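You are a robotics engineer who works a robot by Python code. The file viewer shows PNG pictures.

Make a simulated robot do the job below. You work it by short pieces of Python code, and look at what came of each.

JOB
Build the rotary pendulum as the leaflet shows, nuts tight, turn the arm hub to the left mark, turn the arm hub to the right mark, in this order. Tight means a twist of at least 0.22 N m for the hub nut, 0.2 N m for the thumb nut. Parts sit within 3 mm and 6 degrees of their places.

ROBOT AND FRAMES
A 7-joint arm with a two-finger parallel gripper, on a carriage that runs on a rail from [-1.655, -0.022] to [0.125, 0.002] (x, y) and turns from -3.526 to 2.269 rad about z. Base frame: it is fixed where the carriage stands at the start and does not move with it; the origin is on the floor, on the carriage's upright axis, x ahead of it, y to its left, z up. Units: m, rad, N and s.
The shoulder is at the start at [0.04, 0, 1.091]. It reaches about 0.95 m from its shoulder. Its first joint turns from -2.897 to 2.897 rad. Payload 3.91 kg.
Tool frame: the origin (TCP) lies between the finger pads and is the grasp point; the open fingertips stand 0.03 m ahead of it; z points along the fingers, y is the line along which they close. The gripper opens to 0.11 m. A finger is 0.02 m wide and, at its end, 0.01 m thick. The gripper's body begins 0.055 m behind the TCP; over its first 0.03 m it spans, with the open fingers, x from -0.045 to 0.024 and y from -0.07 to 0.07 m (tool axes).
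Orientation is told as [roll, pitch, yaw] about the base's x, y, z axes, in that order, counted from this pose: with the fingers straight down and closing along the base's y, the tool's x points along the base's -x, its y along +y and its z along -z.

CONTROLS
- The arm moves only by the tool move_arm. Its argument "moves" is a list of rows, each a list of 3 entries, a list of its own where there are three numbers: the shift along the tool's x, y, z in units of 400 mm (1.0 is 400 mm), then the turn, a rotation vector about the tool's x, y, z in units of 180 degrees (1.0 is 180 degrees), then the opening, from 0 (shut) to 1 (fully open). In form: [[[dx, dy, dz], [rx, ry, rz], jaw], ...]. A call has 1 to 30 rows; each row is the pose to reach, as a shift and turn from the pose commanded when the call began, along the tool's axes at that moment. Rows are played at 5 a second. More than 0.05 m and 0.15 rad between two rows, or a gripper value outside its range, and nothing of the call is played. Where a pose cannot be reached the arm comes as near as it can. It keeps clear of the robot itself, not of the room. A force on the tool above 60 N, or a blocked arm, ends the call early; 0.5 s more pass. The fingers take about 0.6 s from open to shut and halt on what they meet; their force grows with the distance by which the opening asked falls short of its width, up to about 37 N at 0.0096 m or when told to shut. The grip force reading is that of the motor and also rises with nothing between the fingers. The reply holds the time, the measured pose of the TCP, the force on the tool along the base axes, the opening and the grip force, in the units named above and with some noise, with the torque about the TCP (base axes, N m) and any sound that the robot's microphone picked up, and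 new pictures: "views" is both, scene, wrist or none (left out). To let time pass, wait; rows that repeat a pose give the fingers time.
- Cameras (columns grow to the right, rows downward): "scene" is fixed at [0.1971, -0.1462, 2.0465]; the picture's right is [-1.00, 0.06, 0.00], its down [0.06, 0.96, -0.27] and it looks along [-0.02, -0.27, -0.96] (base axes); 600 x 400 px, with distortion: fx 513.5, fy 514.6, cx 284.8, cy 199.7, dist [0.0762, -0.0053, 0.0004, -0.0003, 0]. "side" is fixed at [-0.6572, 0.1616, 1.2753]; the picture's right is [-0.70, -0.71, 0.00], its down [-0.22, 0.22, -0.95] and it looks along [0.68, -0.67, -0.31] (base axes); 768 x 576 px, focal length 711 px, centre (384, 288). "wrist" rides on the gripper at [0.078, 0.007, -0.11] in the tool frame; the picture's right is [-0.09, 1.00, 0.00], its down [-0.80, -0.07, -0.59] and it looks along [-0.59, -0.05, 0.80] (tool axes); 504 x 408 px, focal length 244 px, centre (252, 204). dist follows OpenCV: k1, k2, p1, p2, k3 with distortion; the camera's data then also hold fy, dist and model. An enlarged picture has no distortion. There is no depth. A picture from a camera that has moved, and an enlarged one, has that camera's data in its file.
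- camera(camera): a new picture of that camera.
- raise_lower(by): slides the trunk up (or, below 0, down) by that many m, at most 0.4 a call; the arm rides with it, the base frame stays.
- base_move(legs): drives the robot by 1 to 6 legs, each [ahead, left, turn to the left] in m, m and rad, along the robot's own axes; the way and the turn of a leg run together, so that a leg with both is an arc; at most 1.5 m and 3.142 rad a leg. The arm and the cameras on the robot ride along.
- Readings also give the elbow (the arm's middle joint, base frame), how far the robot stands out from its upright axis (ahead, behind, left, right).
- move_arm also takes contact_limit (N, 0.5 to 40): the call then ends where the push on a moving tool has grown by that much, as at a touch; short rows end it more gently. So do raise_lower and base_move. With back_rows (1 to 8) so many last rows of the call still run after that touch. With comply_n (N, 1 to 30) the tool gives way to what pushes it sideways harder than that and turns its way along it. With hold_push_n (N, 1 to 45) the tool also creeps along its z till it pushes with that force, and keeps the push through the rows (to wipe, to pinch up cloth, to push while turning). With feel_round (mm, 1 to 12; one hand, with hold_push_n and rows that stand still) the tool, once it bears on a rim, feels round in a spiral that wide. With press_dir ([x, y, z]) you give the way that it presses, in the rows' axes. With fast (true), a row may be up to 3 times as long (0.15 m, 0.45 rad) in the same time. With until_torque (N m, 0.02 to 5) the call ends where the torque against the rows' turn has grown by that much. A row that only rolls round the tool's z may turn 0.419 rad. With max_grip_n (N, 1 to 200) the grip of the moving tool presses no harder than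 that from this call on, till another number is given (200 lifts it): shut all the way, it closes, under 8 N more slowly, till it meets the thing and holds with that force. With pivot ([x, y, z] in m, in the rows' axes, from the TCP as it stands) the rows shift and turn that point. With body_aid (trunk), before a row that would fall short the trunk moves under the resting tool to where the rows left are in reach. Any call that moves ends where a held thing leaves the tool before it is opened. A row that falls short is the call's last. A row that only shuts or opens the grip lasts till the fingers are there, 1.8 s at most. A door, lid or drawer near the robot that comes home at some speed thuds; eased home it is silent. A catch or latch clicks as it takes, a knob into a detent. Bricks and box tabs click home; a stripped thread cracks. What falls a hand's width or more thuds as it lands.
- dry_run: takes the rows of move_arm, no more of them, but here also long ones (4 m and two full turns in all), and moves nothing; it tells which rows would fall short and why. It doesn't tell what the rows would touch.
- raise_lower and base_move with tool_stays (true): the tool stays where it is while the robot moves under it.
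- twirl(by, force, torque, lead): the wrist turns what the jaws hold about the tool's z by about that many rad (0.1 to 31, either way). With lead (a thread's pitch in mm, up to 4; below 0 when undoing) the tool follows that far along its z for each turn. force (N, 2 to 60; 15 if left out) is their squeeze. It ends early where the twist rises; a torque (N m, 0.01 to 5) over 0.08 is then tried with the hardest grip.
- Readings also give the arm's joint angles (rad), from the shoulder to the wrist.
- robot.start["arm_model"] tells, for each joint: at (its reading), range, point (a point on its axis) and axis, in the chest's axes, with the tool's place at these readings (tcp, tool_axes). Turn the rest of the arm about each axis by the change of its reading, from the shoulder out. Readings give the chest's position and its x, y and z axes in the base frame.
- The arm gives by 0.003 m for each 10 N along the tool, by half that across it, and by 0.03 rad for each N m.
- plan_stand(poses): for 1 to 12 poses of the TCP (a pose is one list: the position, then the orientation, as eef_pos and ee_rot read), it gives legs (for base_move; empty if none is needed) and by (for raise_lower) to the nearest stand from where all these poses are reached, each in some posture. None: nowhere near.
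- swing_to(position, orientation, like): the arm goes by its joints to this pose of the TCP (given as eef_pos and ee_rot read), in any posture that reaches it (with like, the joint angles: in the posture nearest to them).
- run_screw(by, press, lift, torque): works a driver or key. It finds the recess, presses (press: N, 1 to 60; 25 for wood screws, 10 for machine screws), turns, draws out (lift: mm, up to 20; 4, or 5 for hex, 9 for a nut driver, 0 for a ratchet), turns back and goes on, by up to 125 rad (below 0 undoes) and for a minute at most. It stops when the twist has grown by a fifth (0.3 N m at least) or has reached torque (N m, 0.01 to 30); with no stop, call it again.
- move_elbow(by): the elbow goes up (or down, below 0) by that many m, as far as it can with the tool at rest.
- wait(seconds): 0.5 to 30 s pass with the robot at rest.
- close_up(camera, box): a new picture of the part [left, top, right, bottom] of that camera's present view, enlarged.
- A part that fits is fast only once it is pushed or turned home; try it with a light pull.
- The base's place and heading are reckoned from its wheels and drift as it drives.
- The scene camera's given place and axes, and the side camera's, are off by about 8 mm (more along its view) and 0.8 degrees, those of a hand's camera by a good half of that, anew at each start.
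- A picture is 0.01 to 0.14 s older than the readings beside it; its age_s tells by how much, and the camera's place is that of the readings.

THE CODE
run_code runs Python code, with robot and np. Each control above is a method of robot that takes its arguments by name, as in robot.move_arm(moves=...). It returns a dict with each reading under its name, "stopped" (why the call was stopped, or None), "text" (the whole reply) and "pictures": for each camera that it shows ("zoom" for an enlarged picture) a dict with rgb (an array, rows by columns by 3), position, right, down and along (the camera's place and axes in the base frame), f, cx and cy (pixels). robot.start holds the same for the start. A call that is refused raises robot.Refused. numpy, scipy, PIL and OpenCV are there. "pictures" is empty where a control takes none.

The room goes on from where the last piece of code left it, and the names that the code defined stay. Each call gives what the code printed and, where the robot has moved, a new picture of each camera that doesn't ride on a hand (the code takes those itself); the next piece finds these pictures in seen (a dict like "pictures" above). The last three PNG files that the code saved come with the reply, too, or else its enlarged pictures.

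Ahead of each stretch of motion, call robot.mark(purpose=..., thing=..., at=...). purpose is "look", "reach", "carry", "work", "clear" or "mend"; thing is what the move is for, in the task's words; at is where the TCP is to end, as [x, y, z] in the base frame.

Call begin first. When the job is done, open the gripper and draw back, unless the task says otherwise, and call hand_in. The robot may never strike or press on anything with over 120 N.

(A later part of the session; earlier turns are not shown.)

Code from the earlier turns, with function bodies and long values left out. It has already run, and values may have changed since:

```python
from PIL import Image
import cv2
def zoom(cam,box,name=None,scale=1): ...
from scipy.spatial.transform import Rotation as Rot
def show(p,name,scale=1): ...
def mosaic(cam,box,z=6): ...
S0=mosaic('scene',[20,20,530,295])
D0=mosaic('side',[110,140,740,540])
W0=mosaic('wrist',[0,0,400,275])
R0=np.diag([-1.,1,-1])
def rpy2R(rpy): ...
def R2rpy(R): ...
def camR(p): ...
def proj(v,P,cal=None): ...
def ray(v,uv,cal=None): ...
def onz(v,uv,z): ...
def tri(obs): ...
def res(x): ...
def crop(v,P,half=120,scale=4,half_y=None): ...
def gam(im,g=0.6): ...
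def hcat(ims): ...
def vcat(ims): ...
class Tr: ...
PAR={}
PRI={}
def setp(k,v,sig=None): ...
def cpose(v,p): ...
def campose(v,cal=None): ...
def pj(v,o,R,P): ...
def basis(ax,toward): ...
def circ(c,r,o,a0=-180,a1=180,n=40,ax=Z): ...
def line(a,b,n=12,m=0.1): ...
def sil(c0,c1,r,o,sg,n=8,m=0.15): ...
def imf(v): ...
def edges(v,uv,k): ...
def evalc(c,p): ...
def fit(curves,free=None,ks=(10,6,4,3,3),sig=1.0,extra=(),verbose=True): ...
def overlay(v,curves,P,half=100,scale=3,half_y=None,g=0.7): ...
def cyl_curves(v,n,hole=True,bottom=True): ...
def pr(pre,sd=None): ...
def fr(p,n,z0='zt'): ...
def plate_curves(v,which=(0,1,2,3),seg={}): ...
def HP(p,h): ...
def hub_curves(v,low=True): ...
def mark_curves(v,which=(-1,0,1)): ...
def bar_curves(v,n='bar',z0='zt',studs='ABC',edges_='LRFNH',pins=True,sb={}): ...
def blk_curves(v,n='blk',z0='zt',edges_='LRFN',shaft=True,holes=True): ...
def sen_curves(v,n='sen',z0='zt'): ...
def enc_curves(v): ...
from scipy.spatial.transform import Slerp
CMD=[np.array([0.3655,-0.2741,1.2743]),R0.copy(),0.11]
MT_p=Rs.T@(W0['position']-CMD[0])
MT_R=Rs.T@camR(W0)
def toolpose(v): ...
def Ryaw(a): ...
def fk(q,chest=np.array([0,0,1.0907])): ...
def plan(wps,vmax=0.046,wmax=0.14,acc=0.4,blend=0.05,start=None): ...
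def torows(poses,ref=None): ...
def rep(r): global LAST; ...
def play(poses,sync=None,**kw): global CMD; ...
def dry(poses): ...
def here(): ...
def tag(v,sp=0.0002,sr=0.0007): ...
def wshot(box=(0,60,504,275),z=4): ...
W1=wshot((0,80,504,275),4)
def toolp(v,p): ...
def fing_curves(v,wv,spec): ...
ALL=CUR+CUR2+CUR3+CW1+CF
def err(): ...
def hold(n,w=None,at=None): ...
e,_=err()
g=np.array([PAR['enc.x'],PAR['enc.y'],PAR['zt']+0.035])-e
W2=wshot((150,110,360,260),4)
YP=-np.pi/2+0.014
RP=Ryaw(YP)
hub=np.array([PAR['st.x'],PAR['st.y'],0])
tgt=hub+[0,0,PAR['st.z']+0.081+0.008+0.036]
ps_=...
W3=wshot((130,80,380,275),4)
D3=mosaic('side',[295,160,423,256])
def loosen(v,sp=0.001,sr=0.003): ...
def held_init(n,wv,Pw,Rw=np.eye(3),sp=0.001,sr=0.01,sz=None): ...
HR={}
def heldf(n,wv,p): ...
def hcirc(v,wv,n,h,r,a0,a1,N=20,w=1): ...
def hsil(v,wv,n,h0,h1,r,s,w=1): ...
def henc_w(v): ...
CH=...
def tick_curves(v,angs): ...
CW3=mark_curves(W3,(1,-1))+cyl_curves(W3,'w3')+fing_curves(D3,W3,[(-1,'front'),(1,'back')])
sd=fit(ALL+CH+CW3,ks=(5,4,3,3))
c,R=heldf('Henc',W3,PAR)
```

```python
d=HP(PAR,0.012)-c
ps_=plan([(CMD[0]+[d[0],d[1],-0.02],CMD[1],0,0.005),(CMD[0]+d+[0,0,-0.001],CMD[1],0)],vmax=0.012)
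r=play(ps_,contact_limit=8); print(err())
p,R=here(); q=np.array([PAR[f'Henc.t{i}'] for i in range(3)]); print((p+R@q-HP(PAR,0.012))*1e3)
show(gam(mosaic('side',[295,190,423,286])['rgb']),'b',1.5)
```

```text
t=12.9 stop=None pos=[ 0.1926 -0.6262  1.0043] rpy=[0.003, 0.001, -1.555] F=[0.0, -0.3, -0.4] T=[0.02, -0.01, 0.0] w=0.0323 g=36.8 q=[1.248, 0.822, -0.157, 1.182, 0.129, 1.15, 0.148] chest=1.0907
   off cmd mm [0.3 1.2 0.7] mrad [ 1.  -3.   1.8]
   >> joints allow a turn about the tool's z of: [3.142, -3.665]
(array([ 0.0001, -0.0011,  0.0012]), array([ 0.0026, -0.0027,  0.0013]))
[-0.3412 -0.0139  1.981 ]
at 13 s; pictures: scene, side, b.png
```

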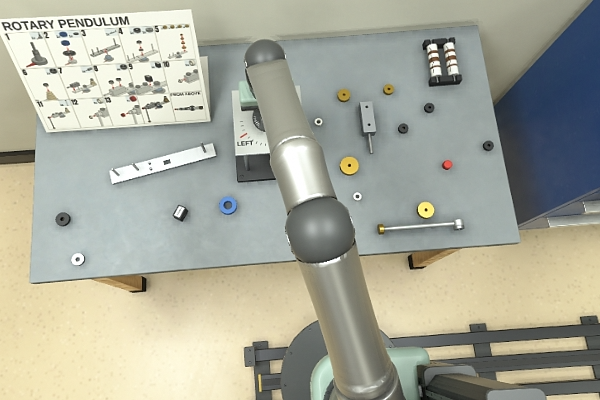

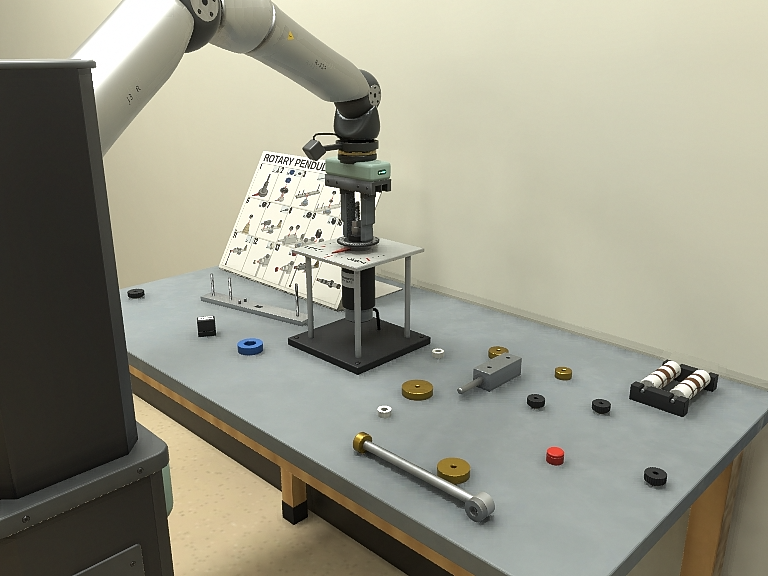

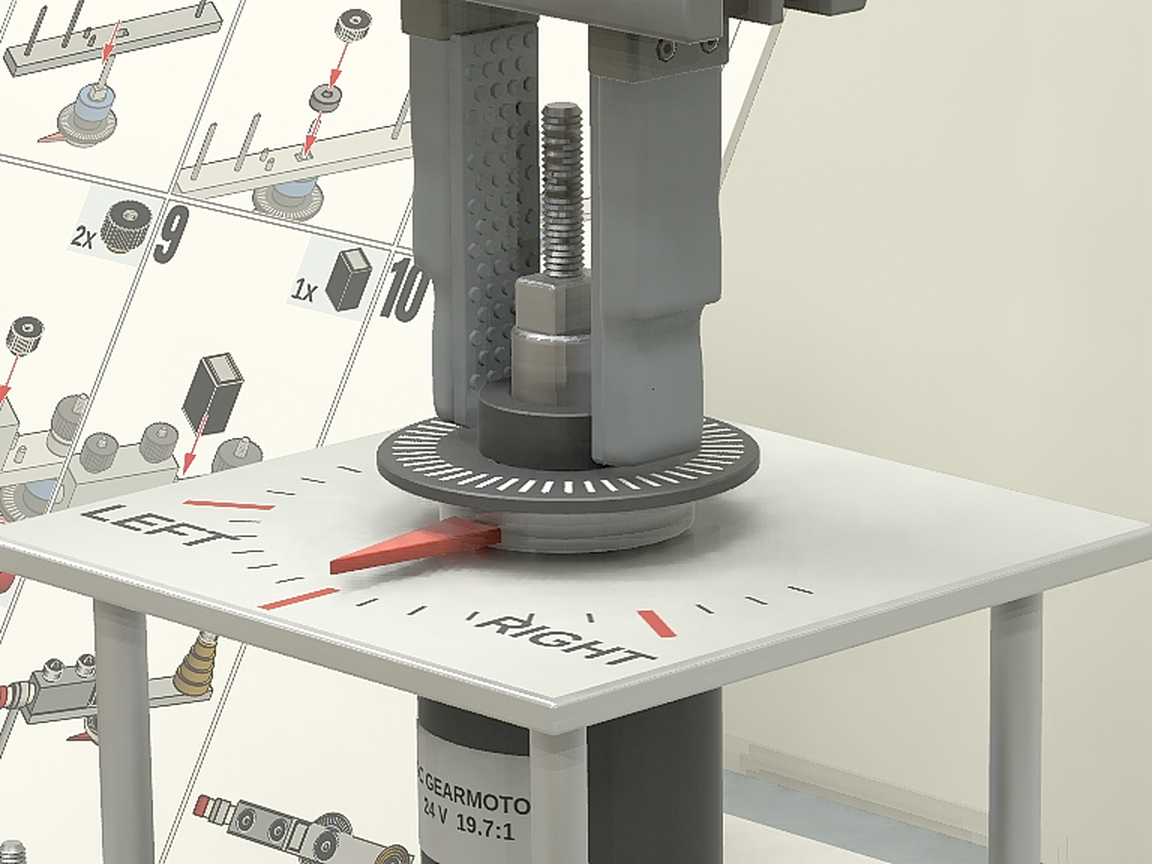

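```python
ps_=plan([(CMD[0]+[0,0,-0.006],CMD[1],0)],vmax=0.002)
r=play(ps_,contact_limit=5)
p,R=here(); print((p+R@q-HP(PAR,0.012))*1e3)
```

```text
t=14.4 stop=stopped in row 5: the force on the tool changed by as much as was asked; the commanded pose now lies on the row's line, as far along as the tool got pos=[ 0.1926 -0.6262  1.0038] rpy=[0.003, 0.001, -1.555] F=[0.4, -0.2, 0.2] T=[0.01, 0.01, -0.02] w=0.0323 g=36.3 q=[1.246, 0.822, -0.157, 1.183, 0.131, 1.147, 0.148] chest=1.0907
   off cmd mm [0.3 1.2 6.2] mrad [ 1.  -3.   1.8]
   >> joints allow a turn about the tool's z of: [3.142, -3.665]
   >> stopped in row 5: the force on the tool changed by as much as was asked; the commanded pose now lies on the row's line, as far along as the tool got
[-0.9355 -0.5488 -0.3004]
at 14 s; pictures: scene, side
```

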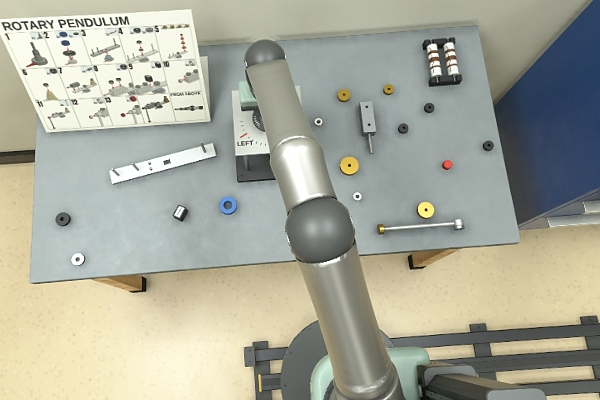

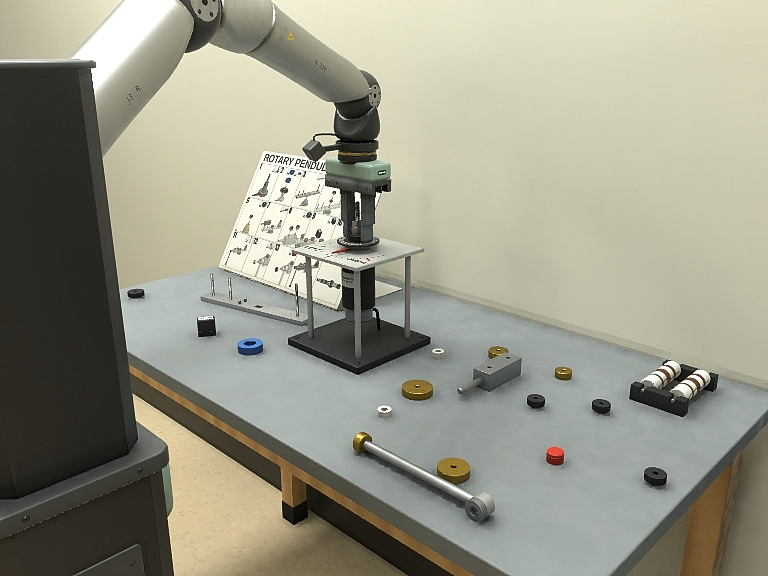

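```python
old=np.array(Image.open('b.png').convert('RGB'))
D4=mosaic('side',[295,190,423,286]); show(gam(D4['rgb']),'c',1.5); new=np.array(Image.open('c.png').convert('RGB'))
def shift(a,b,box,m=25):
    x0,y0,x1,y1=box; t=a[y0:y1,x0:x1]; s=b[y0-m:y1+m,x0-m:x1+m]
    R=cv2.matchTemplate(s,t,cv2.TM_CCOEFF_NORMED); _,mx,_,(x,y)=cv2.minMaxLoc(R)
    f=lambda a,b,c:0.5*(a-c)/(a-2*b+c)
    return np.array([x-m+f(*R[y,x-1:x+2]),y-m+f(*R[y-1:y+2,x])]),mx
mmpx=np.linalg.norm(D4['position']-HP(PAR,.03))/D4['f']/1.5*1e3
print(shift(old,new,(590,30,720,90))[0]*mmpx, shift(old,new,(380,440,480,500))[0]*mmpx, shift(old,new,(80,490,280,560))[0]*mmpx)
W4=wshot((130,20,380,220),4); loosen(W4)
C4=henc_w(W4)+mark_curves(W4,(1,-1))+[hcirc(D4,W4,'Henc',0,'E.r',-88,88,40),hsil(D4,W4,'Henc','E.t','E.h','E.rb',-1)]+fing_curves(D4,W4,[(-1,'front'),(1,'back')])
sd=fit(C4,free=lambda k:k.startswith(W4['id']),ks=(12,8,5,3))
v=W4; print('fit-eef',(toolp(v,PAR)[0]-v['eef'])*1e3,'fit-cam',(toolp(v,PAR)[0]-toolpose(v)[0])*1e3)
c,R=heldf('Henc',W4,PAR); print((c-HP(PAR,0))*1e3,R[:,2])
show(hcat([overlay(W4,C4,c,480,1,400),overlay(D4,C4,c,160,2.5)]),'a')
import os; os.remove('c.png')
```

```text
[0.0233 0.5673] [0.0484 0.5533] [0.0001 0.0003]
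n 265 median |r| 0.23
fit-eef [-0.2467 -2.3996 -1.1557] fit-cam [0.5552 0.4191 0.1553]
[-0.3895 -0.1396 11.8548] [ 0.0001 -0.0047  1.    ]
at 14 s; pictures: a.png
```

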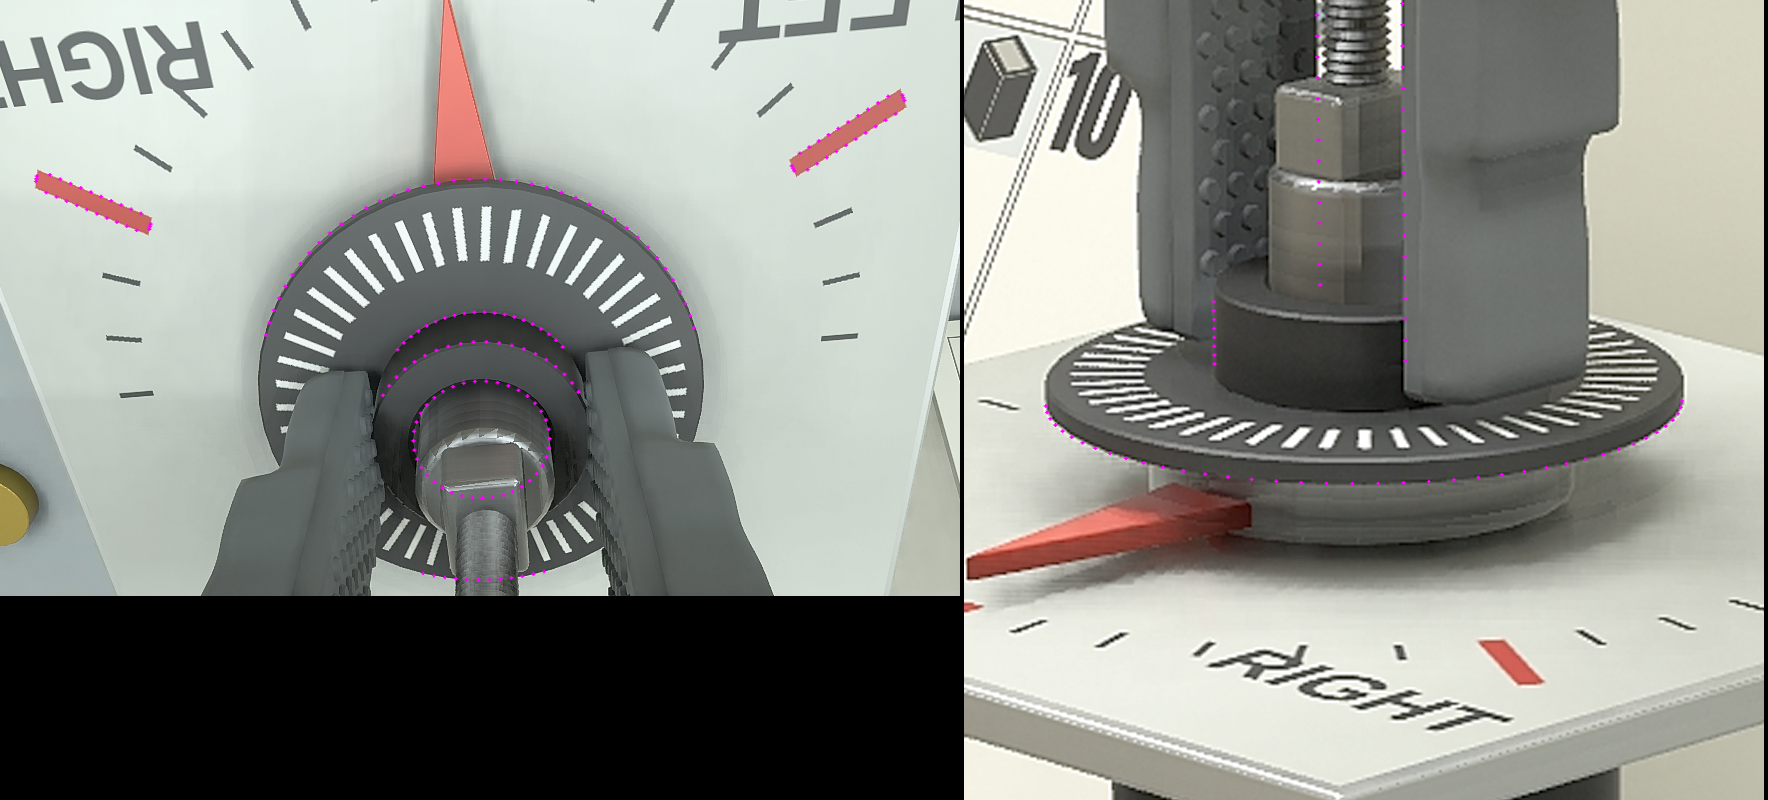

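```python
CMD=[np.array([ps_[-1][0][0],ps_[-1][0][1],ps_[-1][0][2]+0.006-0.0005]),RP.copy(),0.0]; print(CMD[0])
W4['cmd']=[np.copy(x) for x in CMD]; W0['cmd']=[np.array([0.3655,-0.2741,1.2743]),R0.copy(),0.11]
def rebase(v):
    old=cpose(v,PAR)
    pt,Rt=v['cmd'][:2]; Rc=Rt@MT_R; v['position']=pt+Rt@MT_p; v['right'],v['down'],v['along']=Rc.T; v.pop('_R',None); v.pop('_T',None)
    loosen(v,0.0007,0.003)
    for i in range(6): PAR[f"{v['id']}e{i}"]=0.
    return old
for v in (W0,W1,W2,W3,W4):
    o0,Ro=rebase(v); o1,R1=cpose(v,PAR); rv=Rot.from_matrix(Ro@R1.T).as_rotvec()
    for i in range(3): PAR[f"{v['id']}e{i}"]=rv[i]; PAR[f"{v['id']}e{i+3}"]=(o0-o1)[i]
def wshot(box=(0,60,504,275),z=4):
    v=mosaic('wrist',list(box),z); v['w']=LAST['width']; v['eef']=np.array(LAST['eef_pos']); v['cmd']=[np.copy(x) for x in CMD]; tag(v); rebase(v); return v
ALL=ALL+CH+CW3+C4
sd=fit(ALL,ks=(4,3,3))
for k in ('G.','st.','zt','wrist'): pr(k,sd)
for v in (W0,W1,W3,W4): print('fit-cmd',(toolp(v,PAR)[0]-v['cmd'][0])*1e3,Rot.from_matrix(toolp(v,PAR)[1]@v['cmd'][1].T).as_rotvec()*1e3)
def play(poses,**kw):
    global CMD
    assert len(poses)<=30,len(poses)
    bias=np.array(LAST['eef_pos'])-CMD[0]; st=[np.copy(x) for x in CMD]
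    r=robot.move_arm(moves=torows(poses),**kw)
    CMD=[poses[-1][0].copy(),poses[-1][1].copy(),float(poses[-1][2])]
    if r['stopped'] or 'hold_push_n' in kw or 'comply_n' in kw:
        e=np.array(r['eef_pos'])-bias; Re=rpy2R(r['ee_rot'])
        if 'hold_push_n' in kw or 'comply_n' in kw or 'row' not in r['stopped']: CMD[0]=e
        else:
            pp=[st]+list(poses); best=None
            for a,b in zip(pp[:-1],pp[1:]):
                sl=Slerp([0,1],Rot.from_matrix([a[1],b[1]])); ts=np.linspace(0,1,101); Rs_=sl(ts)
                ds=np.linalg.norm(a[0]+ts[:,None]*(b[0]-a[0])-e,axis=1)**2+(0.05*(Rs_*Rot.from_matrix(Re).inv()).magnitude())**2
                i=ds.argmin()
                if best is None or ds[i]<best[0]: best=(ds[i],a[0]+ts[i]*(b[0]-a[0]),Rs_[i].as_matrix(),float(b[2]))
            CMD=list(best[1:])
    rep(r); return r
def P3(n,h=0): return np.array([PAR[n+'.x'],PAR[n+'.y'],PAR['zt']+h])
tgt=P3('blue',0.03+0.045)
ps_=hold(2,0.05)+plan([(CMD[0]+[0,0,0.085],RP,0.055,0.03),(np.array([0.29,-0.49,1.07]),Ryaw(-1.4),0.062,0.08),(tgt+[0,0,0.06],Ryaw(-1.3),0.064,0.04),(tgt,Ryaw(-1.3),0.064)],start=[CMD[0],CMD[1],0.05])
dry(ps_); print(np.array([p[0] for p in ps_]))
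```

```text
[ 0.1923 -0.6274  1.0031]
n 5677 median |r| 0.25
G. {'fx': (9.75, 0.06), 'fz': (30.0, 0.1), 'dy': (0.88, 0.07), 'cx': (0.25, 0.34), 'cy': (0.26, 0.34), 'th': 10.0}
st. {'x': (193.01, 0.56), 'y': (-627.45, 0.57), 'a': (1583.66, 1.45), 'z': (956.4, 0.44), 'hp': 79.5}
zt {'': (780.47, 0.56)}
wrist {'0': (2.48, 1.86), '1': (3.31, 1.51), '2': (2.61, 0.6), '3': (-0.22, 0.4), '4': (-0.91, 0.4), '5': (2.44, 0.3)}
fit-cmd [-0.0903 -0.4015  0.2891] [-1.1502  0.3658 -0.3231]
fit-cmd [-0.0265  0.6885  0.1086] [-0.9896  0.4462 -2.1028]
fit-cmd [ 0.3338 -0.1719 -0.9241] [ 1.2564 -3.1194  0.4912]
fit-cmd [ 0.0831 -0.3967  0.5244] [-0.7618 -1.0738 -0.1569]
14 rows: every row is in reach
[[ 0.1923 -0.6274  1.0031]
 [ 0.1923 -0.6274  1.0031]
 [ 0.1923 -0.6274  1.0123]
 [ 0.1923 -0.6274  1.0398]
 [ 0.1974 -0.6203  1.0809]
 [ 0.2234 -0.5837  1.0824]
 [ 0.2498 -0.5465  1.0771]
 [ 0.2749 -0.5122  1.0607]
 [ 0.2926 -0.4896  1.0256]
 [ 0.3004 -0.482   0.9811]
 [ 0.3054 -0.4782  0.9356]
 [ 0.3078 -0.4763  0.8922]
 [ 0.308  -0.4762  0.8646]
 [ 0.308  -0.4762  0.8555]]
at 14 s; pictures: scene, side
```

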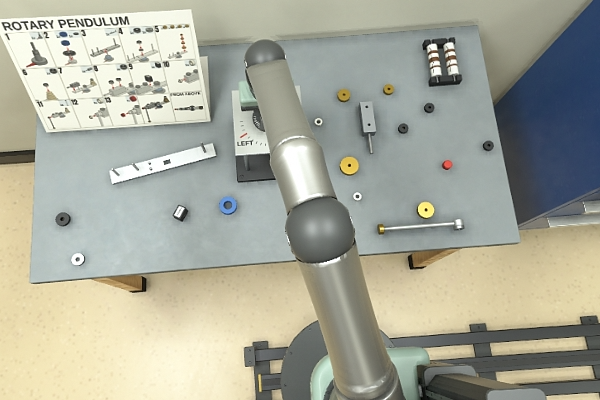

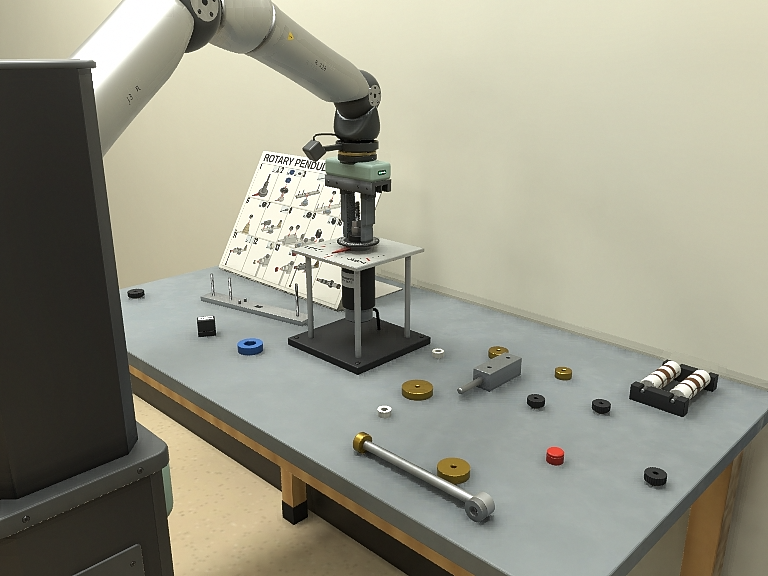

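```python
def plan(wps,vmax=0.046,wmax=0.14,acc=0.4,blend=0.05,start=None):
    """wps: (pos,R,width[,blend[,speed on the way there, m a row]])"""
    st=start or CMD
    P=[np.array(st[0])]+[np.array(w[0],float) for w in wps]; RR=[st[1]]+[w[1] for w in wps]; J=[float(st[2])]+[w[2] for w in wps]
    n=len(wps); B=[0]+[(w[3] if len(w)>3 else blend) for w in wps]; V=[(w[4] if len(w)>4 else vmax) for w in wps]
    L=[max(np.linalg.norm(P[i+1]-P[i]),1e-6) for i in range(n)]
    def at(i,t): return P[i]*(1-t)+P[i+1]*t
    pts=[];us=[]
    fa=[0 if i==0 else min(B[i]/L[i],0.5 if i<n-1 else 0.9) for i in range(n)]; fb=[0 if i==n-1 else min(B[i+1]/L[i],0.5 if i>0 else 0.9) for i in range(n)]
    for i in range(n):
        for t in np.linspace(fa[i],1-fb[i],120,endpoint=(i==n-1)): pts.append(at(i,t)); us.append(i+t)
        if i<n-1:
            a,b,c=at(i,1-fb[i]),P[i+1],at(i+1,fa[i+1])
            for t in np.linspace(0,1,60,endpoint=False):
                pts.append((1-t)**2*a+2*t*(1-t)*b+t*t*c); us.append((1-t)**2*(i+1-fb[i])+2*t*(1-t)*(i+1)+t*t*(i+1+fa[i+1]))
    pts=np.array(pts); us=np.clip(us,0,n); sl=Slerp(np.arange(n+1),Rot.from_matrix(np.array(RR))); rs=sl(us)
    dm=np.maximum(np.linalg.norm(np.diff(pts,axis=0),axis=1)/0.046,(rs[1:]*rs[:-1].inv()).magnitude()/wmax)+1e-9
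    v=np.array(V)[np.minimum(us.astype(int),n-1)]/0.046; v[0]=v[-1]=0
    for i in range(1,len(v)): v[i]=min(v[i],np.sqrt(v[i-1]**2+2*acc*dm[i-1]))
    for i in range(len(v)-2,-1,-1): v[i]=min(v[i],np.sqrt(v[i+1]**2+2*acc*dm[i]))
    tt=np.r_[0,np.cumsum(2*dm/(v[1:]+v[:-1]+1e-9))]; N=max(1,int(np.ceil(tt[-1]-1e-6))); out=[]
    for k in range(1,N+1):
        t=tt[-1]*k/N; u=min(np.interp(t,tt,us),n)
        out.append((np.array([np.interp(t,tt,pts[:,j]) for j in range(3)]),sl([u]).as_matrix()[0],float(np.interp(u,np.arange(n+1),J))))
    return out
def shut(ps): return ps+hold(1,ps[-1][2],ps[-1])+hold(2,0.0,ps[-1])
def release(w):
    robot.mark(purpose='clear',thing=THING[0],at=[float(x) for x in CMD[0]+[0,0,0.0]])
    return play(hold(1,w))
THING=['encoder disc']
def mark(purpose,thing,at): THING[0]=thing; robot.mark(purpose=purpose,thing=thing,at=[float(x) for x in at])
release(0.05)
g=P3('blue',0.03+0.002); Rg=Ryaw(-1.7)
ps_=plan([(CMD[0]+[0,0,0.085],RP,0.055,0.03),(np.array([0.29,-0.48,1.07]),Rg,0.062,0.08),(g+[0,0,0.04],Rg,0.062,0.02),(g,Rg,0.062,0,0.018)])
mark('reach','blue spacer',g)
r=play(shut(ps_))
W5=wshot((150,110,360,260),4); show(gam(W5['rgb']),'a',1)
```

```text
t=15.2 stop=None pos=[ 0.1924 -0.6275  1.003 ] rpy=[0.003, 0.001, -1.555] F=[-0.3, 0.0, 0.9] T=[-0.03, 0.0, 0.02] w=0.0503 g=0.1 q=[1.246, 0.82, -0.157, 1.187, 0.131, 1.145, 0.148] chest=1.0907
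   off cmd mm [ 0.1 -0.1 -0.1] mrad [ 1.  -3.   1.8]
   >> mean force: [0.01, -0.05, 0.06]
   >> joints allow a turn about the tool's z of: [3.142, -3.665]
t=19.4 stop=None pos=[ 0.3066 -0.4771  0.8126] rpy=[-0.001, -0.004, -1.702] F=[0.1, -1.0, -0.4] T=[0.02, -0.01, 0.03] w=0.0422 g=36.7 q=[0.972, 0.897, -0.12, 1.677, 0.171, 0.576, 0.51] chest=1.0912
   off cmd mm [-1.4 -0.9  0.1] mrad [-3.8  1.5 -2. ]
   >> mean force: [0.29, 0.07, -0.02]
   >> joints allow a turn about the tool's z of: [3.142, -4.363]
at 19 s; pictures: scene, side, a.png
```

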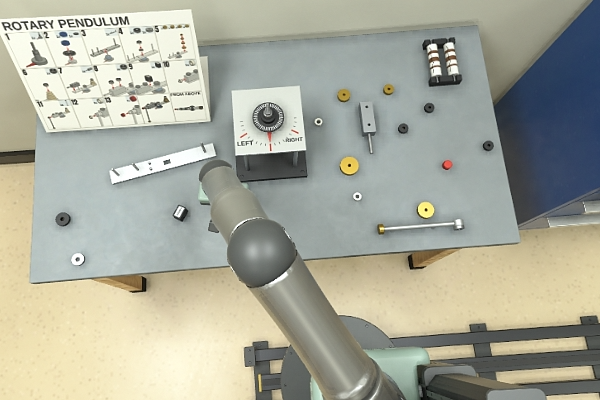

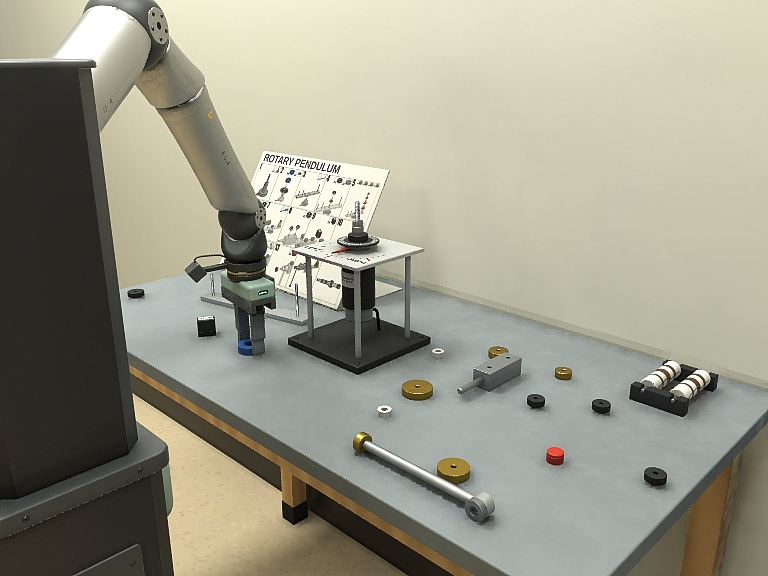

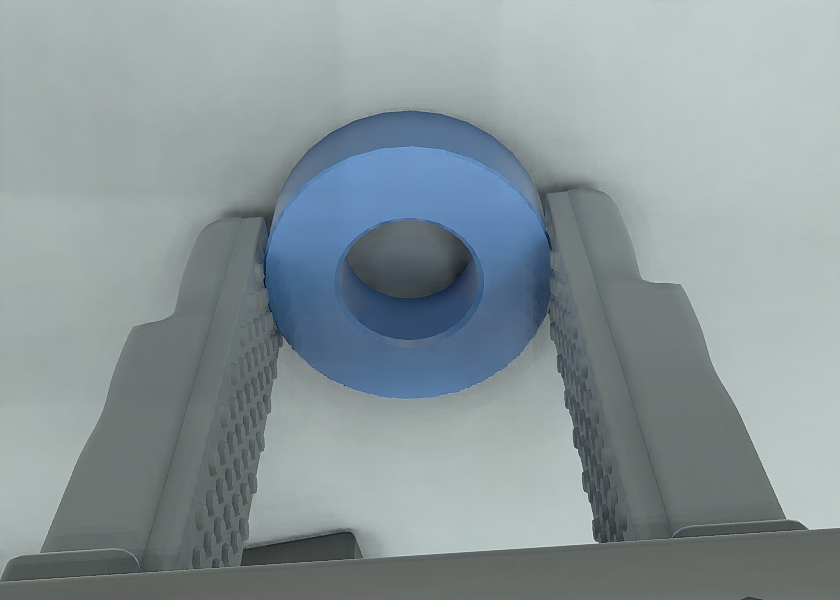

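```python
def hcyl_w(v,n,d,hole=True,bot=True,rh=None):
    cs=[hcirc(v,v,n,d+'.h',d+'.r',-65,65,24,.7),hcirc(v,v,n,d+'.h',d+'.r',135,225,20,.7)]
    if bot: cs+=[hcirc(v,v,n,0,d+'.r',-55,55,24)]
    if hole: cs+=[hcirc(v,v,n,d+'.h',rh or d+'.rh',-180,180,40,.7)]
    return cs
def hcyl_d(v,wv,n,d,hb=0):
    return [hcirc(v,wv,n,hb,d+'.r',-80,0,16),hsil(v,wv,n,hb,d+'.h',d+'.r',-1),hcirc(v,wv,n,d+'.h',d+'.r',-85,0,16,.6)]
def hq(n): return np.array([PAR[f'{n}.t{i}'] for i in range(3)])
def tolist(x): return [float(a) for a in x]
held_init('Hblue',W5,P3('blue'),sz=0.0005,sr=0.005)
C5=hcyl_w(W5,'Hblue','blue'); sd=fit(C5,free=lambda k:k.startswith('Hblue'),ks=(12,8,5,3)); pr('Hblue',sd)
tgt=HP(PAR,0.081+0.006)-RP@hq('Hblue')
ps_=plan([(CMD[0]+[0,0,0.20],CMD[1],0,0.1),(np.array([0.26,-0.54,1.11]),RP,0,0.06),(tgt+[0,0,0.025],RP,0,0.02),(tgt,RP,0,0,0.02)])
mark('carry','blue spacer',HP(PAR,0.026)-RP@hq('Hblue'))
r=play(ps_)
def look_hub(n,d,extra=None,box=(110,50,400,260),sbox=[295,160,423,256],marks=True,hb=0,bot=True,hole=True):
    W=wshot(box,4); D=mosaic('side',sbox)
    C=hcyl_w(W,n,d,bot=bot,hole=hole)+hcyl_d(D,W,n,d,hb)+fing_curves(D,W,[(-1,'front'),(1,'back')])+(mark_curves(W,(1,-1)) if marks else [])+(extra(W,D) if extra else [])
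    sd=fit(C,free=lambda k:k.startswith((n,W['id'])),ks=(10,7,5,3,3)); pr(n,sd); pr(W['id'])
    c,R=heldf(n,W,PAR); print('part at',c,'axis',R[:,2])
    show(hcat([overlay(W,C,c,480,0.9,440),overlay(D,C,c,160,2.5)]),'a')
    return W,D,C,c,R
W6,D6,C6,c,R=look_hub('Hblue','blue'); print((c-HP(PAR,0))*1e3)
```

```text
n 107 median |r| 0.63
Hblue {'.t0': (2.13, 0.18), '.r0': (-0.05, 4.65), '.t1': (0.37, 0.12), '.r1': (-0.74, 4.4), '.t2': (32.68, 0.38), '.r2': (0.0, 4.85)}
t=22.4 stop=None pos=[ 0.1925 -0.6297  1.0748] rpy=[-0.005, 0.002, -1.557] F=[0.2, -1.0, -0.5] T=[0.01, 0.0, -0.01] w=0.0422 g=37.0 q=[1.227, 0.771, -0.204, 1.077, 0.143, 1.309, 0.147] chest=1.0912
   off cmd mm [-0.2 -0.1 -1.3] mrad [ 1.9  5.  -0.2]
   >> joints allow a turn about the tool's z of: [3.142, -3.491]
n 246 median |r| 0.4
Hblue {'.t0': (1.85, 0.12), '.r0': (-0.42, 4.56), '.t1': (0.24, 0.11), '.r1': (-2.69, 4.25), '.t2': (34.02, 0.22), '.r2': (0.0, 4.85)}
V7_ {'e0': 0.73, 'e1': 4.11, 'e2': -2.79, 'e3': -0.89, 'e4': 0.29, 'e5': -0.77}
part at [ 0.1912 -0.6273  1.0413] axis [0.0037 0.0019 1.    ]
[-1.8285  0.131  84.8631]
at 22 s; pictures: scene, side, a.png
```

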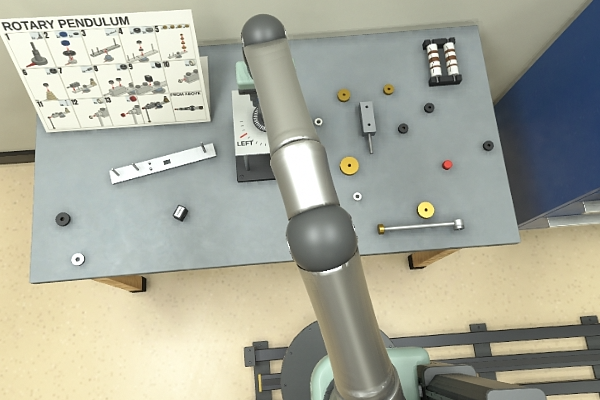

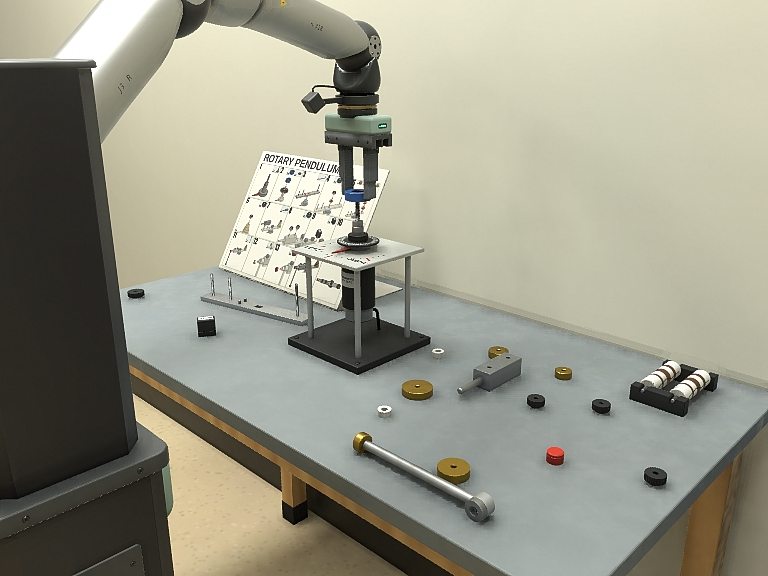

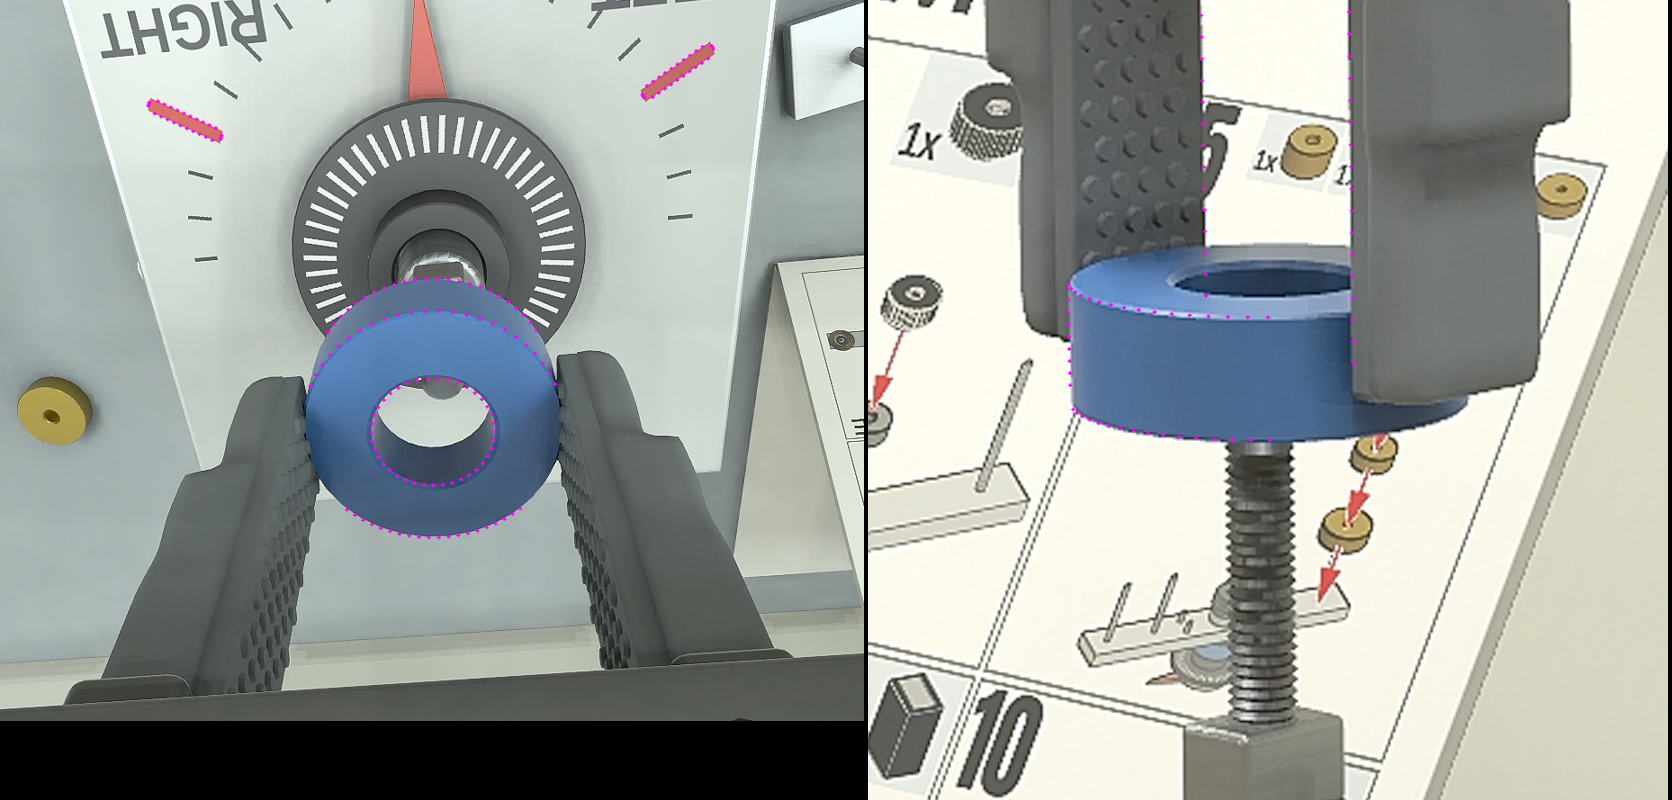

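```python
def lower(c,seat,over=0.004,first=0.012,lim=6,w=0.0,v=0.012):
    d=np.asarray(seat)-c
    ps=plan([(CMD[0]+[d[0],d[1],-first],CMD[1],w,first*0.4),(CMD[0]+d+[0,0,-over],CMD[1],w)],vmax=v)
    z0=CMD[0][2]; r=play(ps,contact_limit=lim); print('short of seat by mm',round((CMD[0][2]-z0-d[2])*1e3,2)); return r
r=lower(c,HP(PAR,0.026),first=0.015)
show(gam(mosaic('side',[295,190,423,286])['rgb']),'b',1.5)
```

```text
t=25.7 stop=stopped in row 6: the force on the tool changed by as much as was asked; the commanded pose now lies on the row's line, as far along as the tool got pos=[ 0.1942 -0.6295  1.016 ] rpy=[-0.005, 0.002, -1.557] F=[-1.3, -0.1, 0.7] T=[-0.03, -0.01, 0.0] w=0.0422 g=36.5 q=[1.243, 0.815, -0.161, 1.157, 0.122, 1.18, 0.159] chest=1.0911
   off cmd mm [-0.3  0.2 -1.3] mrad [ 1.9  5.  -0.2]
   >> joints allow a turn about the tool's z of: [3.142, -3.491]
   >> stopped in row 6: the force on the tool changed by as much as was asked; the commanded pose now lies on the row's line, as far along as the tool got
short of seat by mm 0.1
at 26 s; pictures: scene, side, b.png
```

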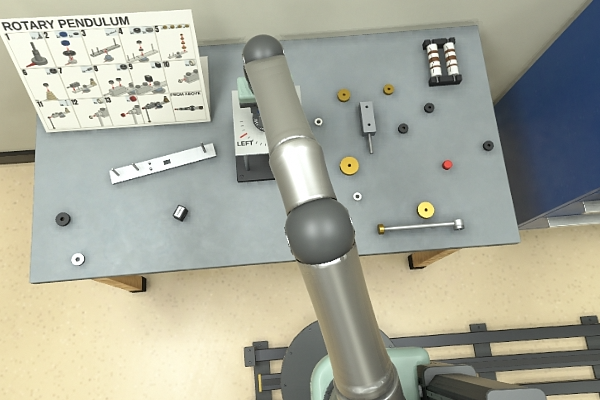

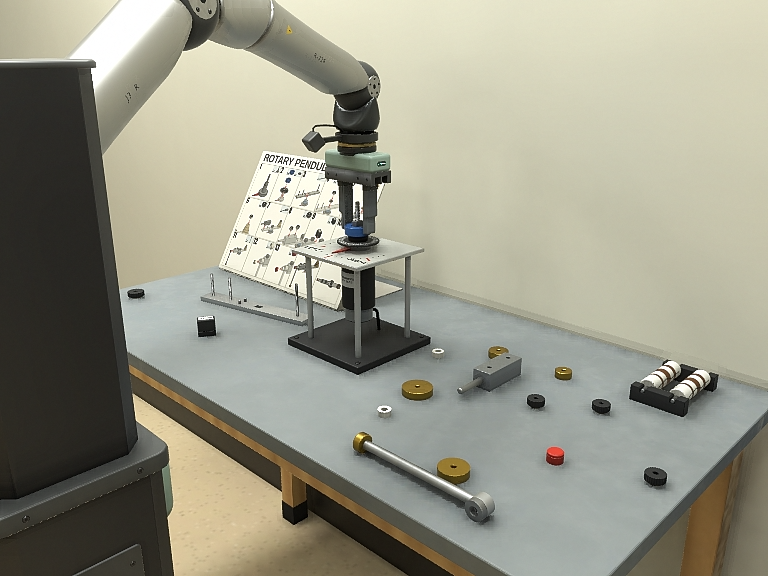

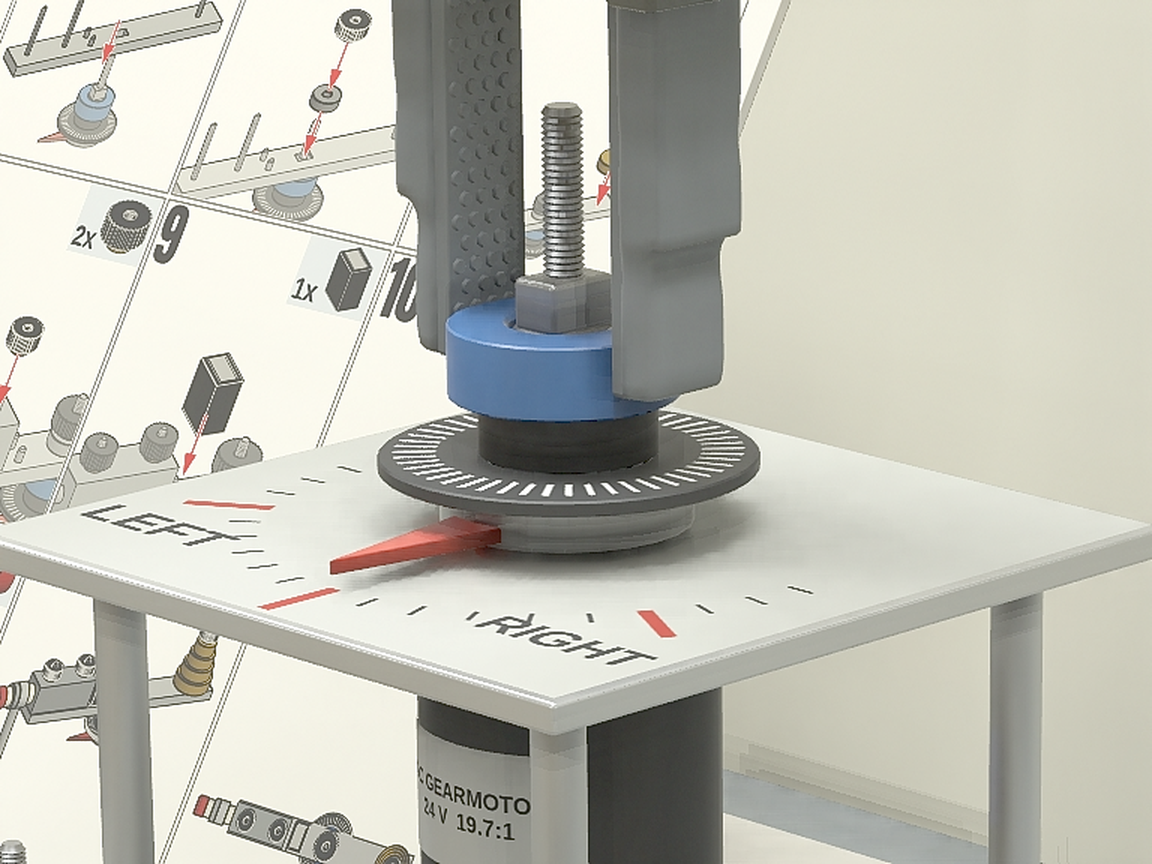

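```python
LF=[tri([(S0,np.array(a)*2),(D0,np.array(b)/.4)]) for a,b in (((563,299),(547,406)),((83,334),(261,304)))]
print('leaflet bottom',LF)
o,d=ray(D0,np.array((672,72))/.4); print('top right', o+d*(LF[0][0]-o[0])/d[0])
release(0.06)
F=fr(PAR,'bar'); g=F(0.010,0,0.03+0.0015); Rg=Ryaw(PAR['bar.a']-np.pi)
ps_=plan([(CMD[0]+[0,0,0.075],RP,0.06,0.03),(np.array([0.43,-0.59,1.08]),Ryaw(-2.5),0.058,0.09),(g+[0,0,0.08],Rg,0.056,0.03),(g,Rg,0.054,0,0.022)])
dry(shut(ps_)); print(np.array([p[0] for p in ps_]))
```

```text
leaflet bottom [array([ 0.3443, -0.7095,  0.7859]), array([ 0.7633, -0.7032,  0.7866])]
top right [ 0.3443 -0.8581  1.046 ]
t=26.4 stop=None pos=[ 0.1944 -0.6289  1.0154] rpy=[-0.005, 0.002, -1.557] F=[-0.2, -0.1, 0.6] T=[0.01, 0.05, -0.02] w=0.0601 g=0.0 q=[1.243, 0.82, -0.161, 1.152, 0.122, 1.182, 0.161] chest=1.0912
   off cmd mm [-0.1  0.8 -1.9] mrad [ 1.9  5.  -0.2]
   >> mean force: [-0.34, 0.14, 0.4]
   >> joints allow a turn about the tool's z of: [3.142, -3.491]
22 rows: every row is in reach
[[ 0.1945 -0.6297  1.0259]
 [ 0.1945 -0.6297  1.0515]
 [ 0.2068 -0.6276  1.0879]
 [ 0.2289 -0.6239  1.0905]
 [ 0.2626 -0.6182  1.0888]
 [ 0.2962 -0.6126  1.087 ]
 [ 0.3299 -0.6069  1.0852]
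 [ 0.3622 -0.6015  1.0822]
 [ 0.3888 -0.5976  1.0741]
 [ 0.4106 -0.595   1.0606]
 [ 0.4371 -0.5933  1.0256]
 [ 0.4497 -0.5946  0.9833]
 [ 0.4586 -0.5966  0.9399]
 [ 0.4652 -0.5982  0.9052]
 [ 0.4676 -0.5987  0.8836]
 [ 0.4684 -0.5989  0.8624]
 [ 0.4684 -0.5989  0.8412]
 [ 0.4684 -0.5989  0.8205]
 [ 0.4684 -0.5989  0.812 ]]
at 26 s; pictures: scene, side
```

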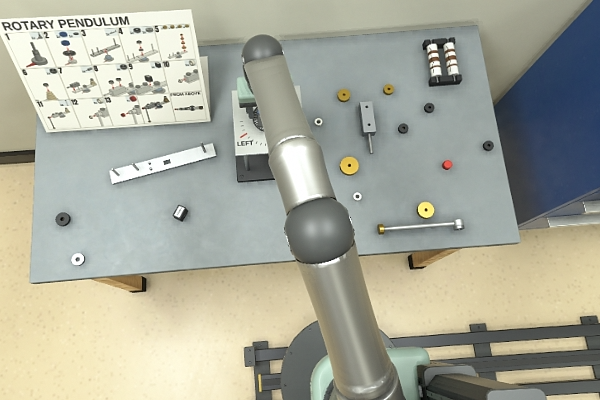

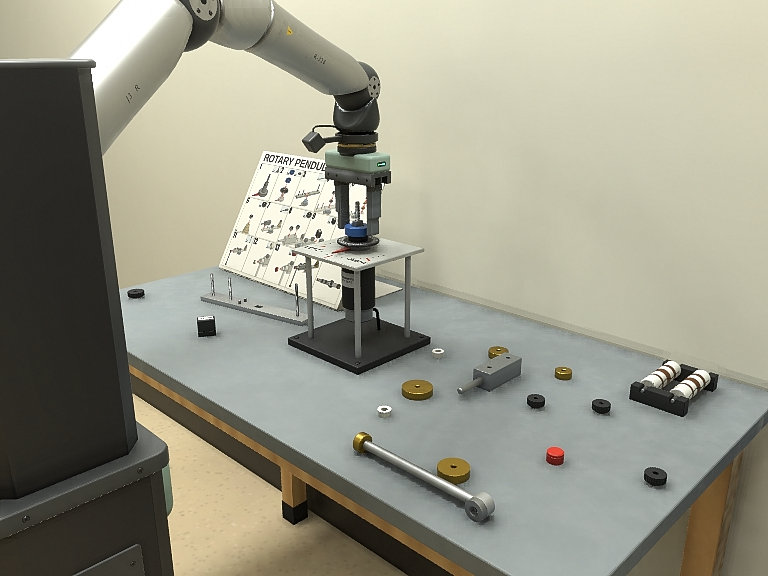

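```python
mark('reach','arm',g)
r=play(shut(ps_))
W7=wshot((90,0,420,260),4)
held_init('Hbar',W7,F(0,0,0),Rot.from_rotvec([0,0,PAR['bar.a']]).as_matrix(),sp=0.0015,sr=0.005)
_fr=fr
def fr(p,n,z0='zt'):
    if isinstance(n,tuple):
        c,R=heldf(n[0],n[1],p); return lambda u,w,h:c+R@np.array([u,w,h])
    return _fr(p,n,z0)
def hbar_w(v):
    n=('Hbar',v); cs=bar_curves(v,n,studs='B',edges_='H')
    for s in (1,-1):
        cs.append((v,lambda p,o,s=s:line(fr(p,n)(.025,s*p['B.hw'],p['B.t']),fr(p,n)(.11,s*p['B.hw'],p['B.t']),24,0)))
        cs.append((v,lambda p,o,s=s:line(fr(p,n)(-.012,s*p['B.hw'],p['B.t']),fr(p,n)(-.04,s*p['B.hw'],p['B.t']),8,0),.3))
    return cs
C7=hbar_w(W7); sd=fit(C7,free=lambda k:k.startswith('Hbar'),ks=(14,10,6,4,3)); pr('Hbar',sd)
show(overlay(W7,C7,F(.03,0,.01),600,1,500),'a')
```

```text
t=31.1 stop=None pos=[ 0.4696 -0.5987  0.8095] rpy=[0.003, 0.003, -2.922] F=[0.0, -1.7, 0.2] T=[0.06, -0.1, -0.05] w=0.0357 g=37.4 q=[0.885, 1.489, -0.344, 0.403, 0.361, 1.269, 1.897] chest=1.0912
   off cmd mm [ 1.2  0.2 -2.5] mrad [-2.3 -3.6  2.1]
   >> mean force: [-0.12, -0.38, 0.04]
   >> joints allow a turn about the tool's z of: [1.047, -5.061]
n 138 median |r| 0.48
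Hbar {'.t0': (-9.42, 0.12), '.r0': (-1.51, 2.17), '.t1': (0.23, 0.06), '.r1': (-5.37, 2.0), '.t2': (30.34, 0.19), '.r2': (1.96, 1.03)}
at 31 s; pictures: scene, side, a.png
```

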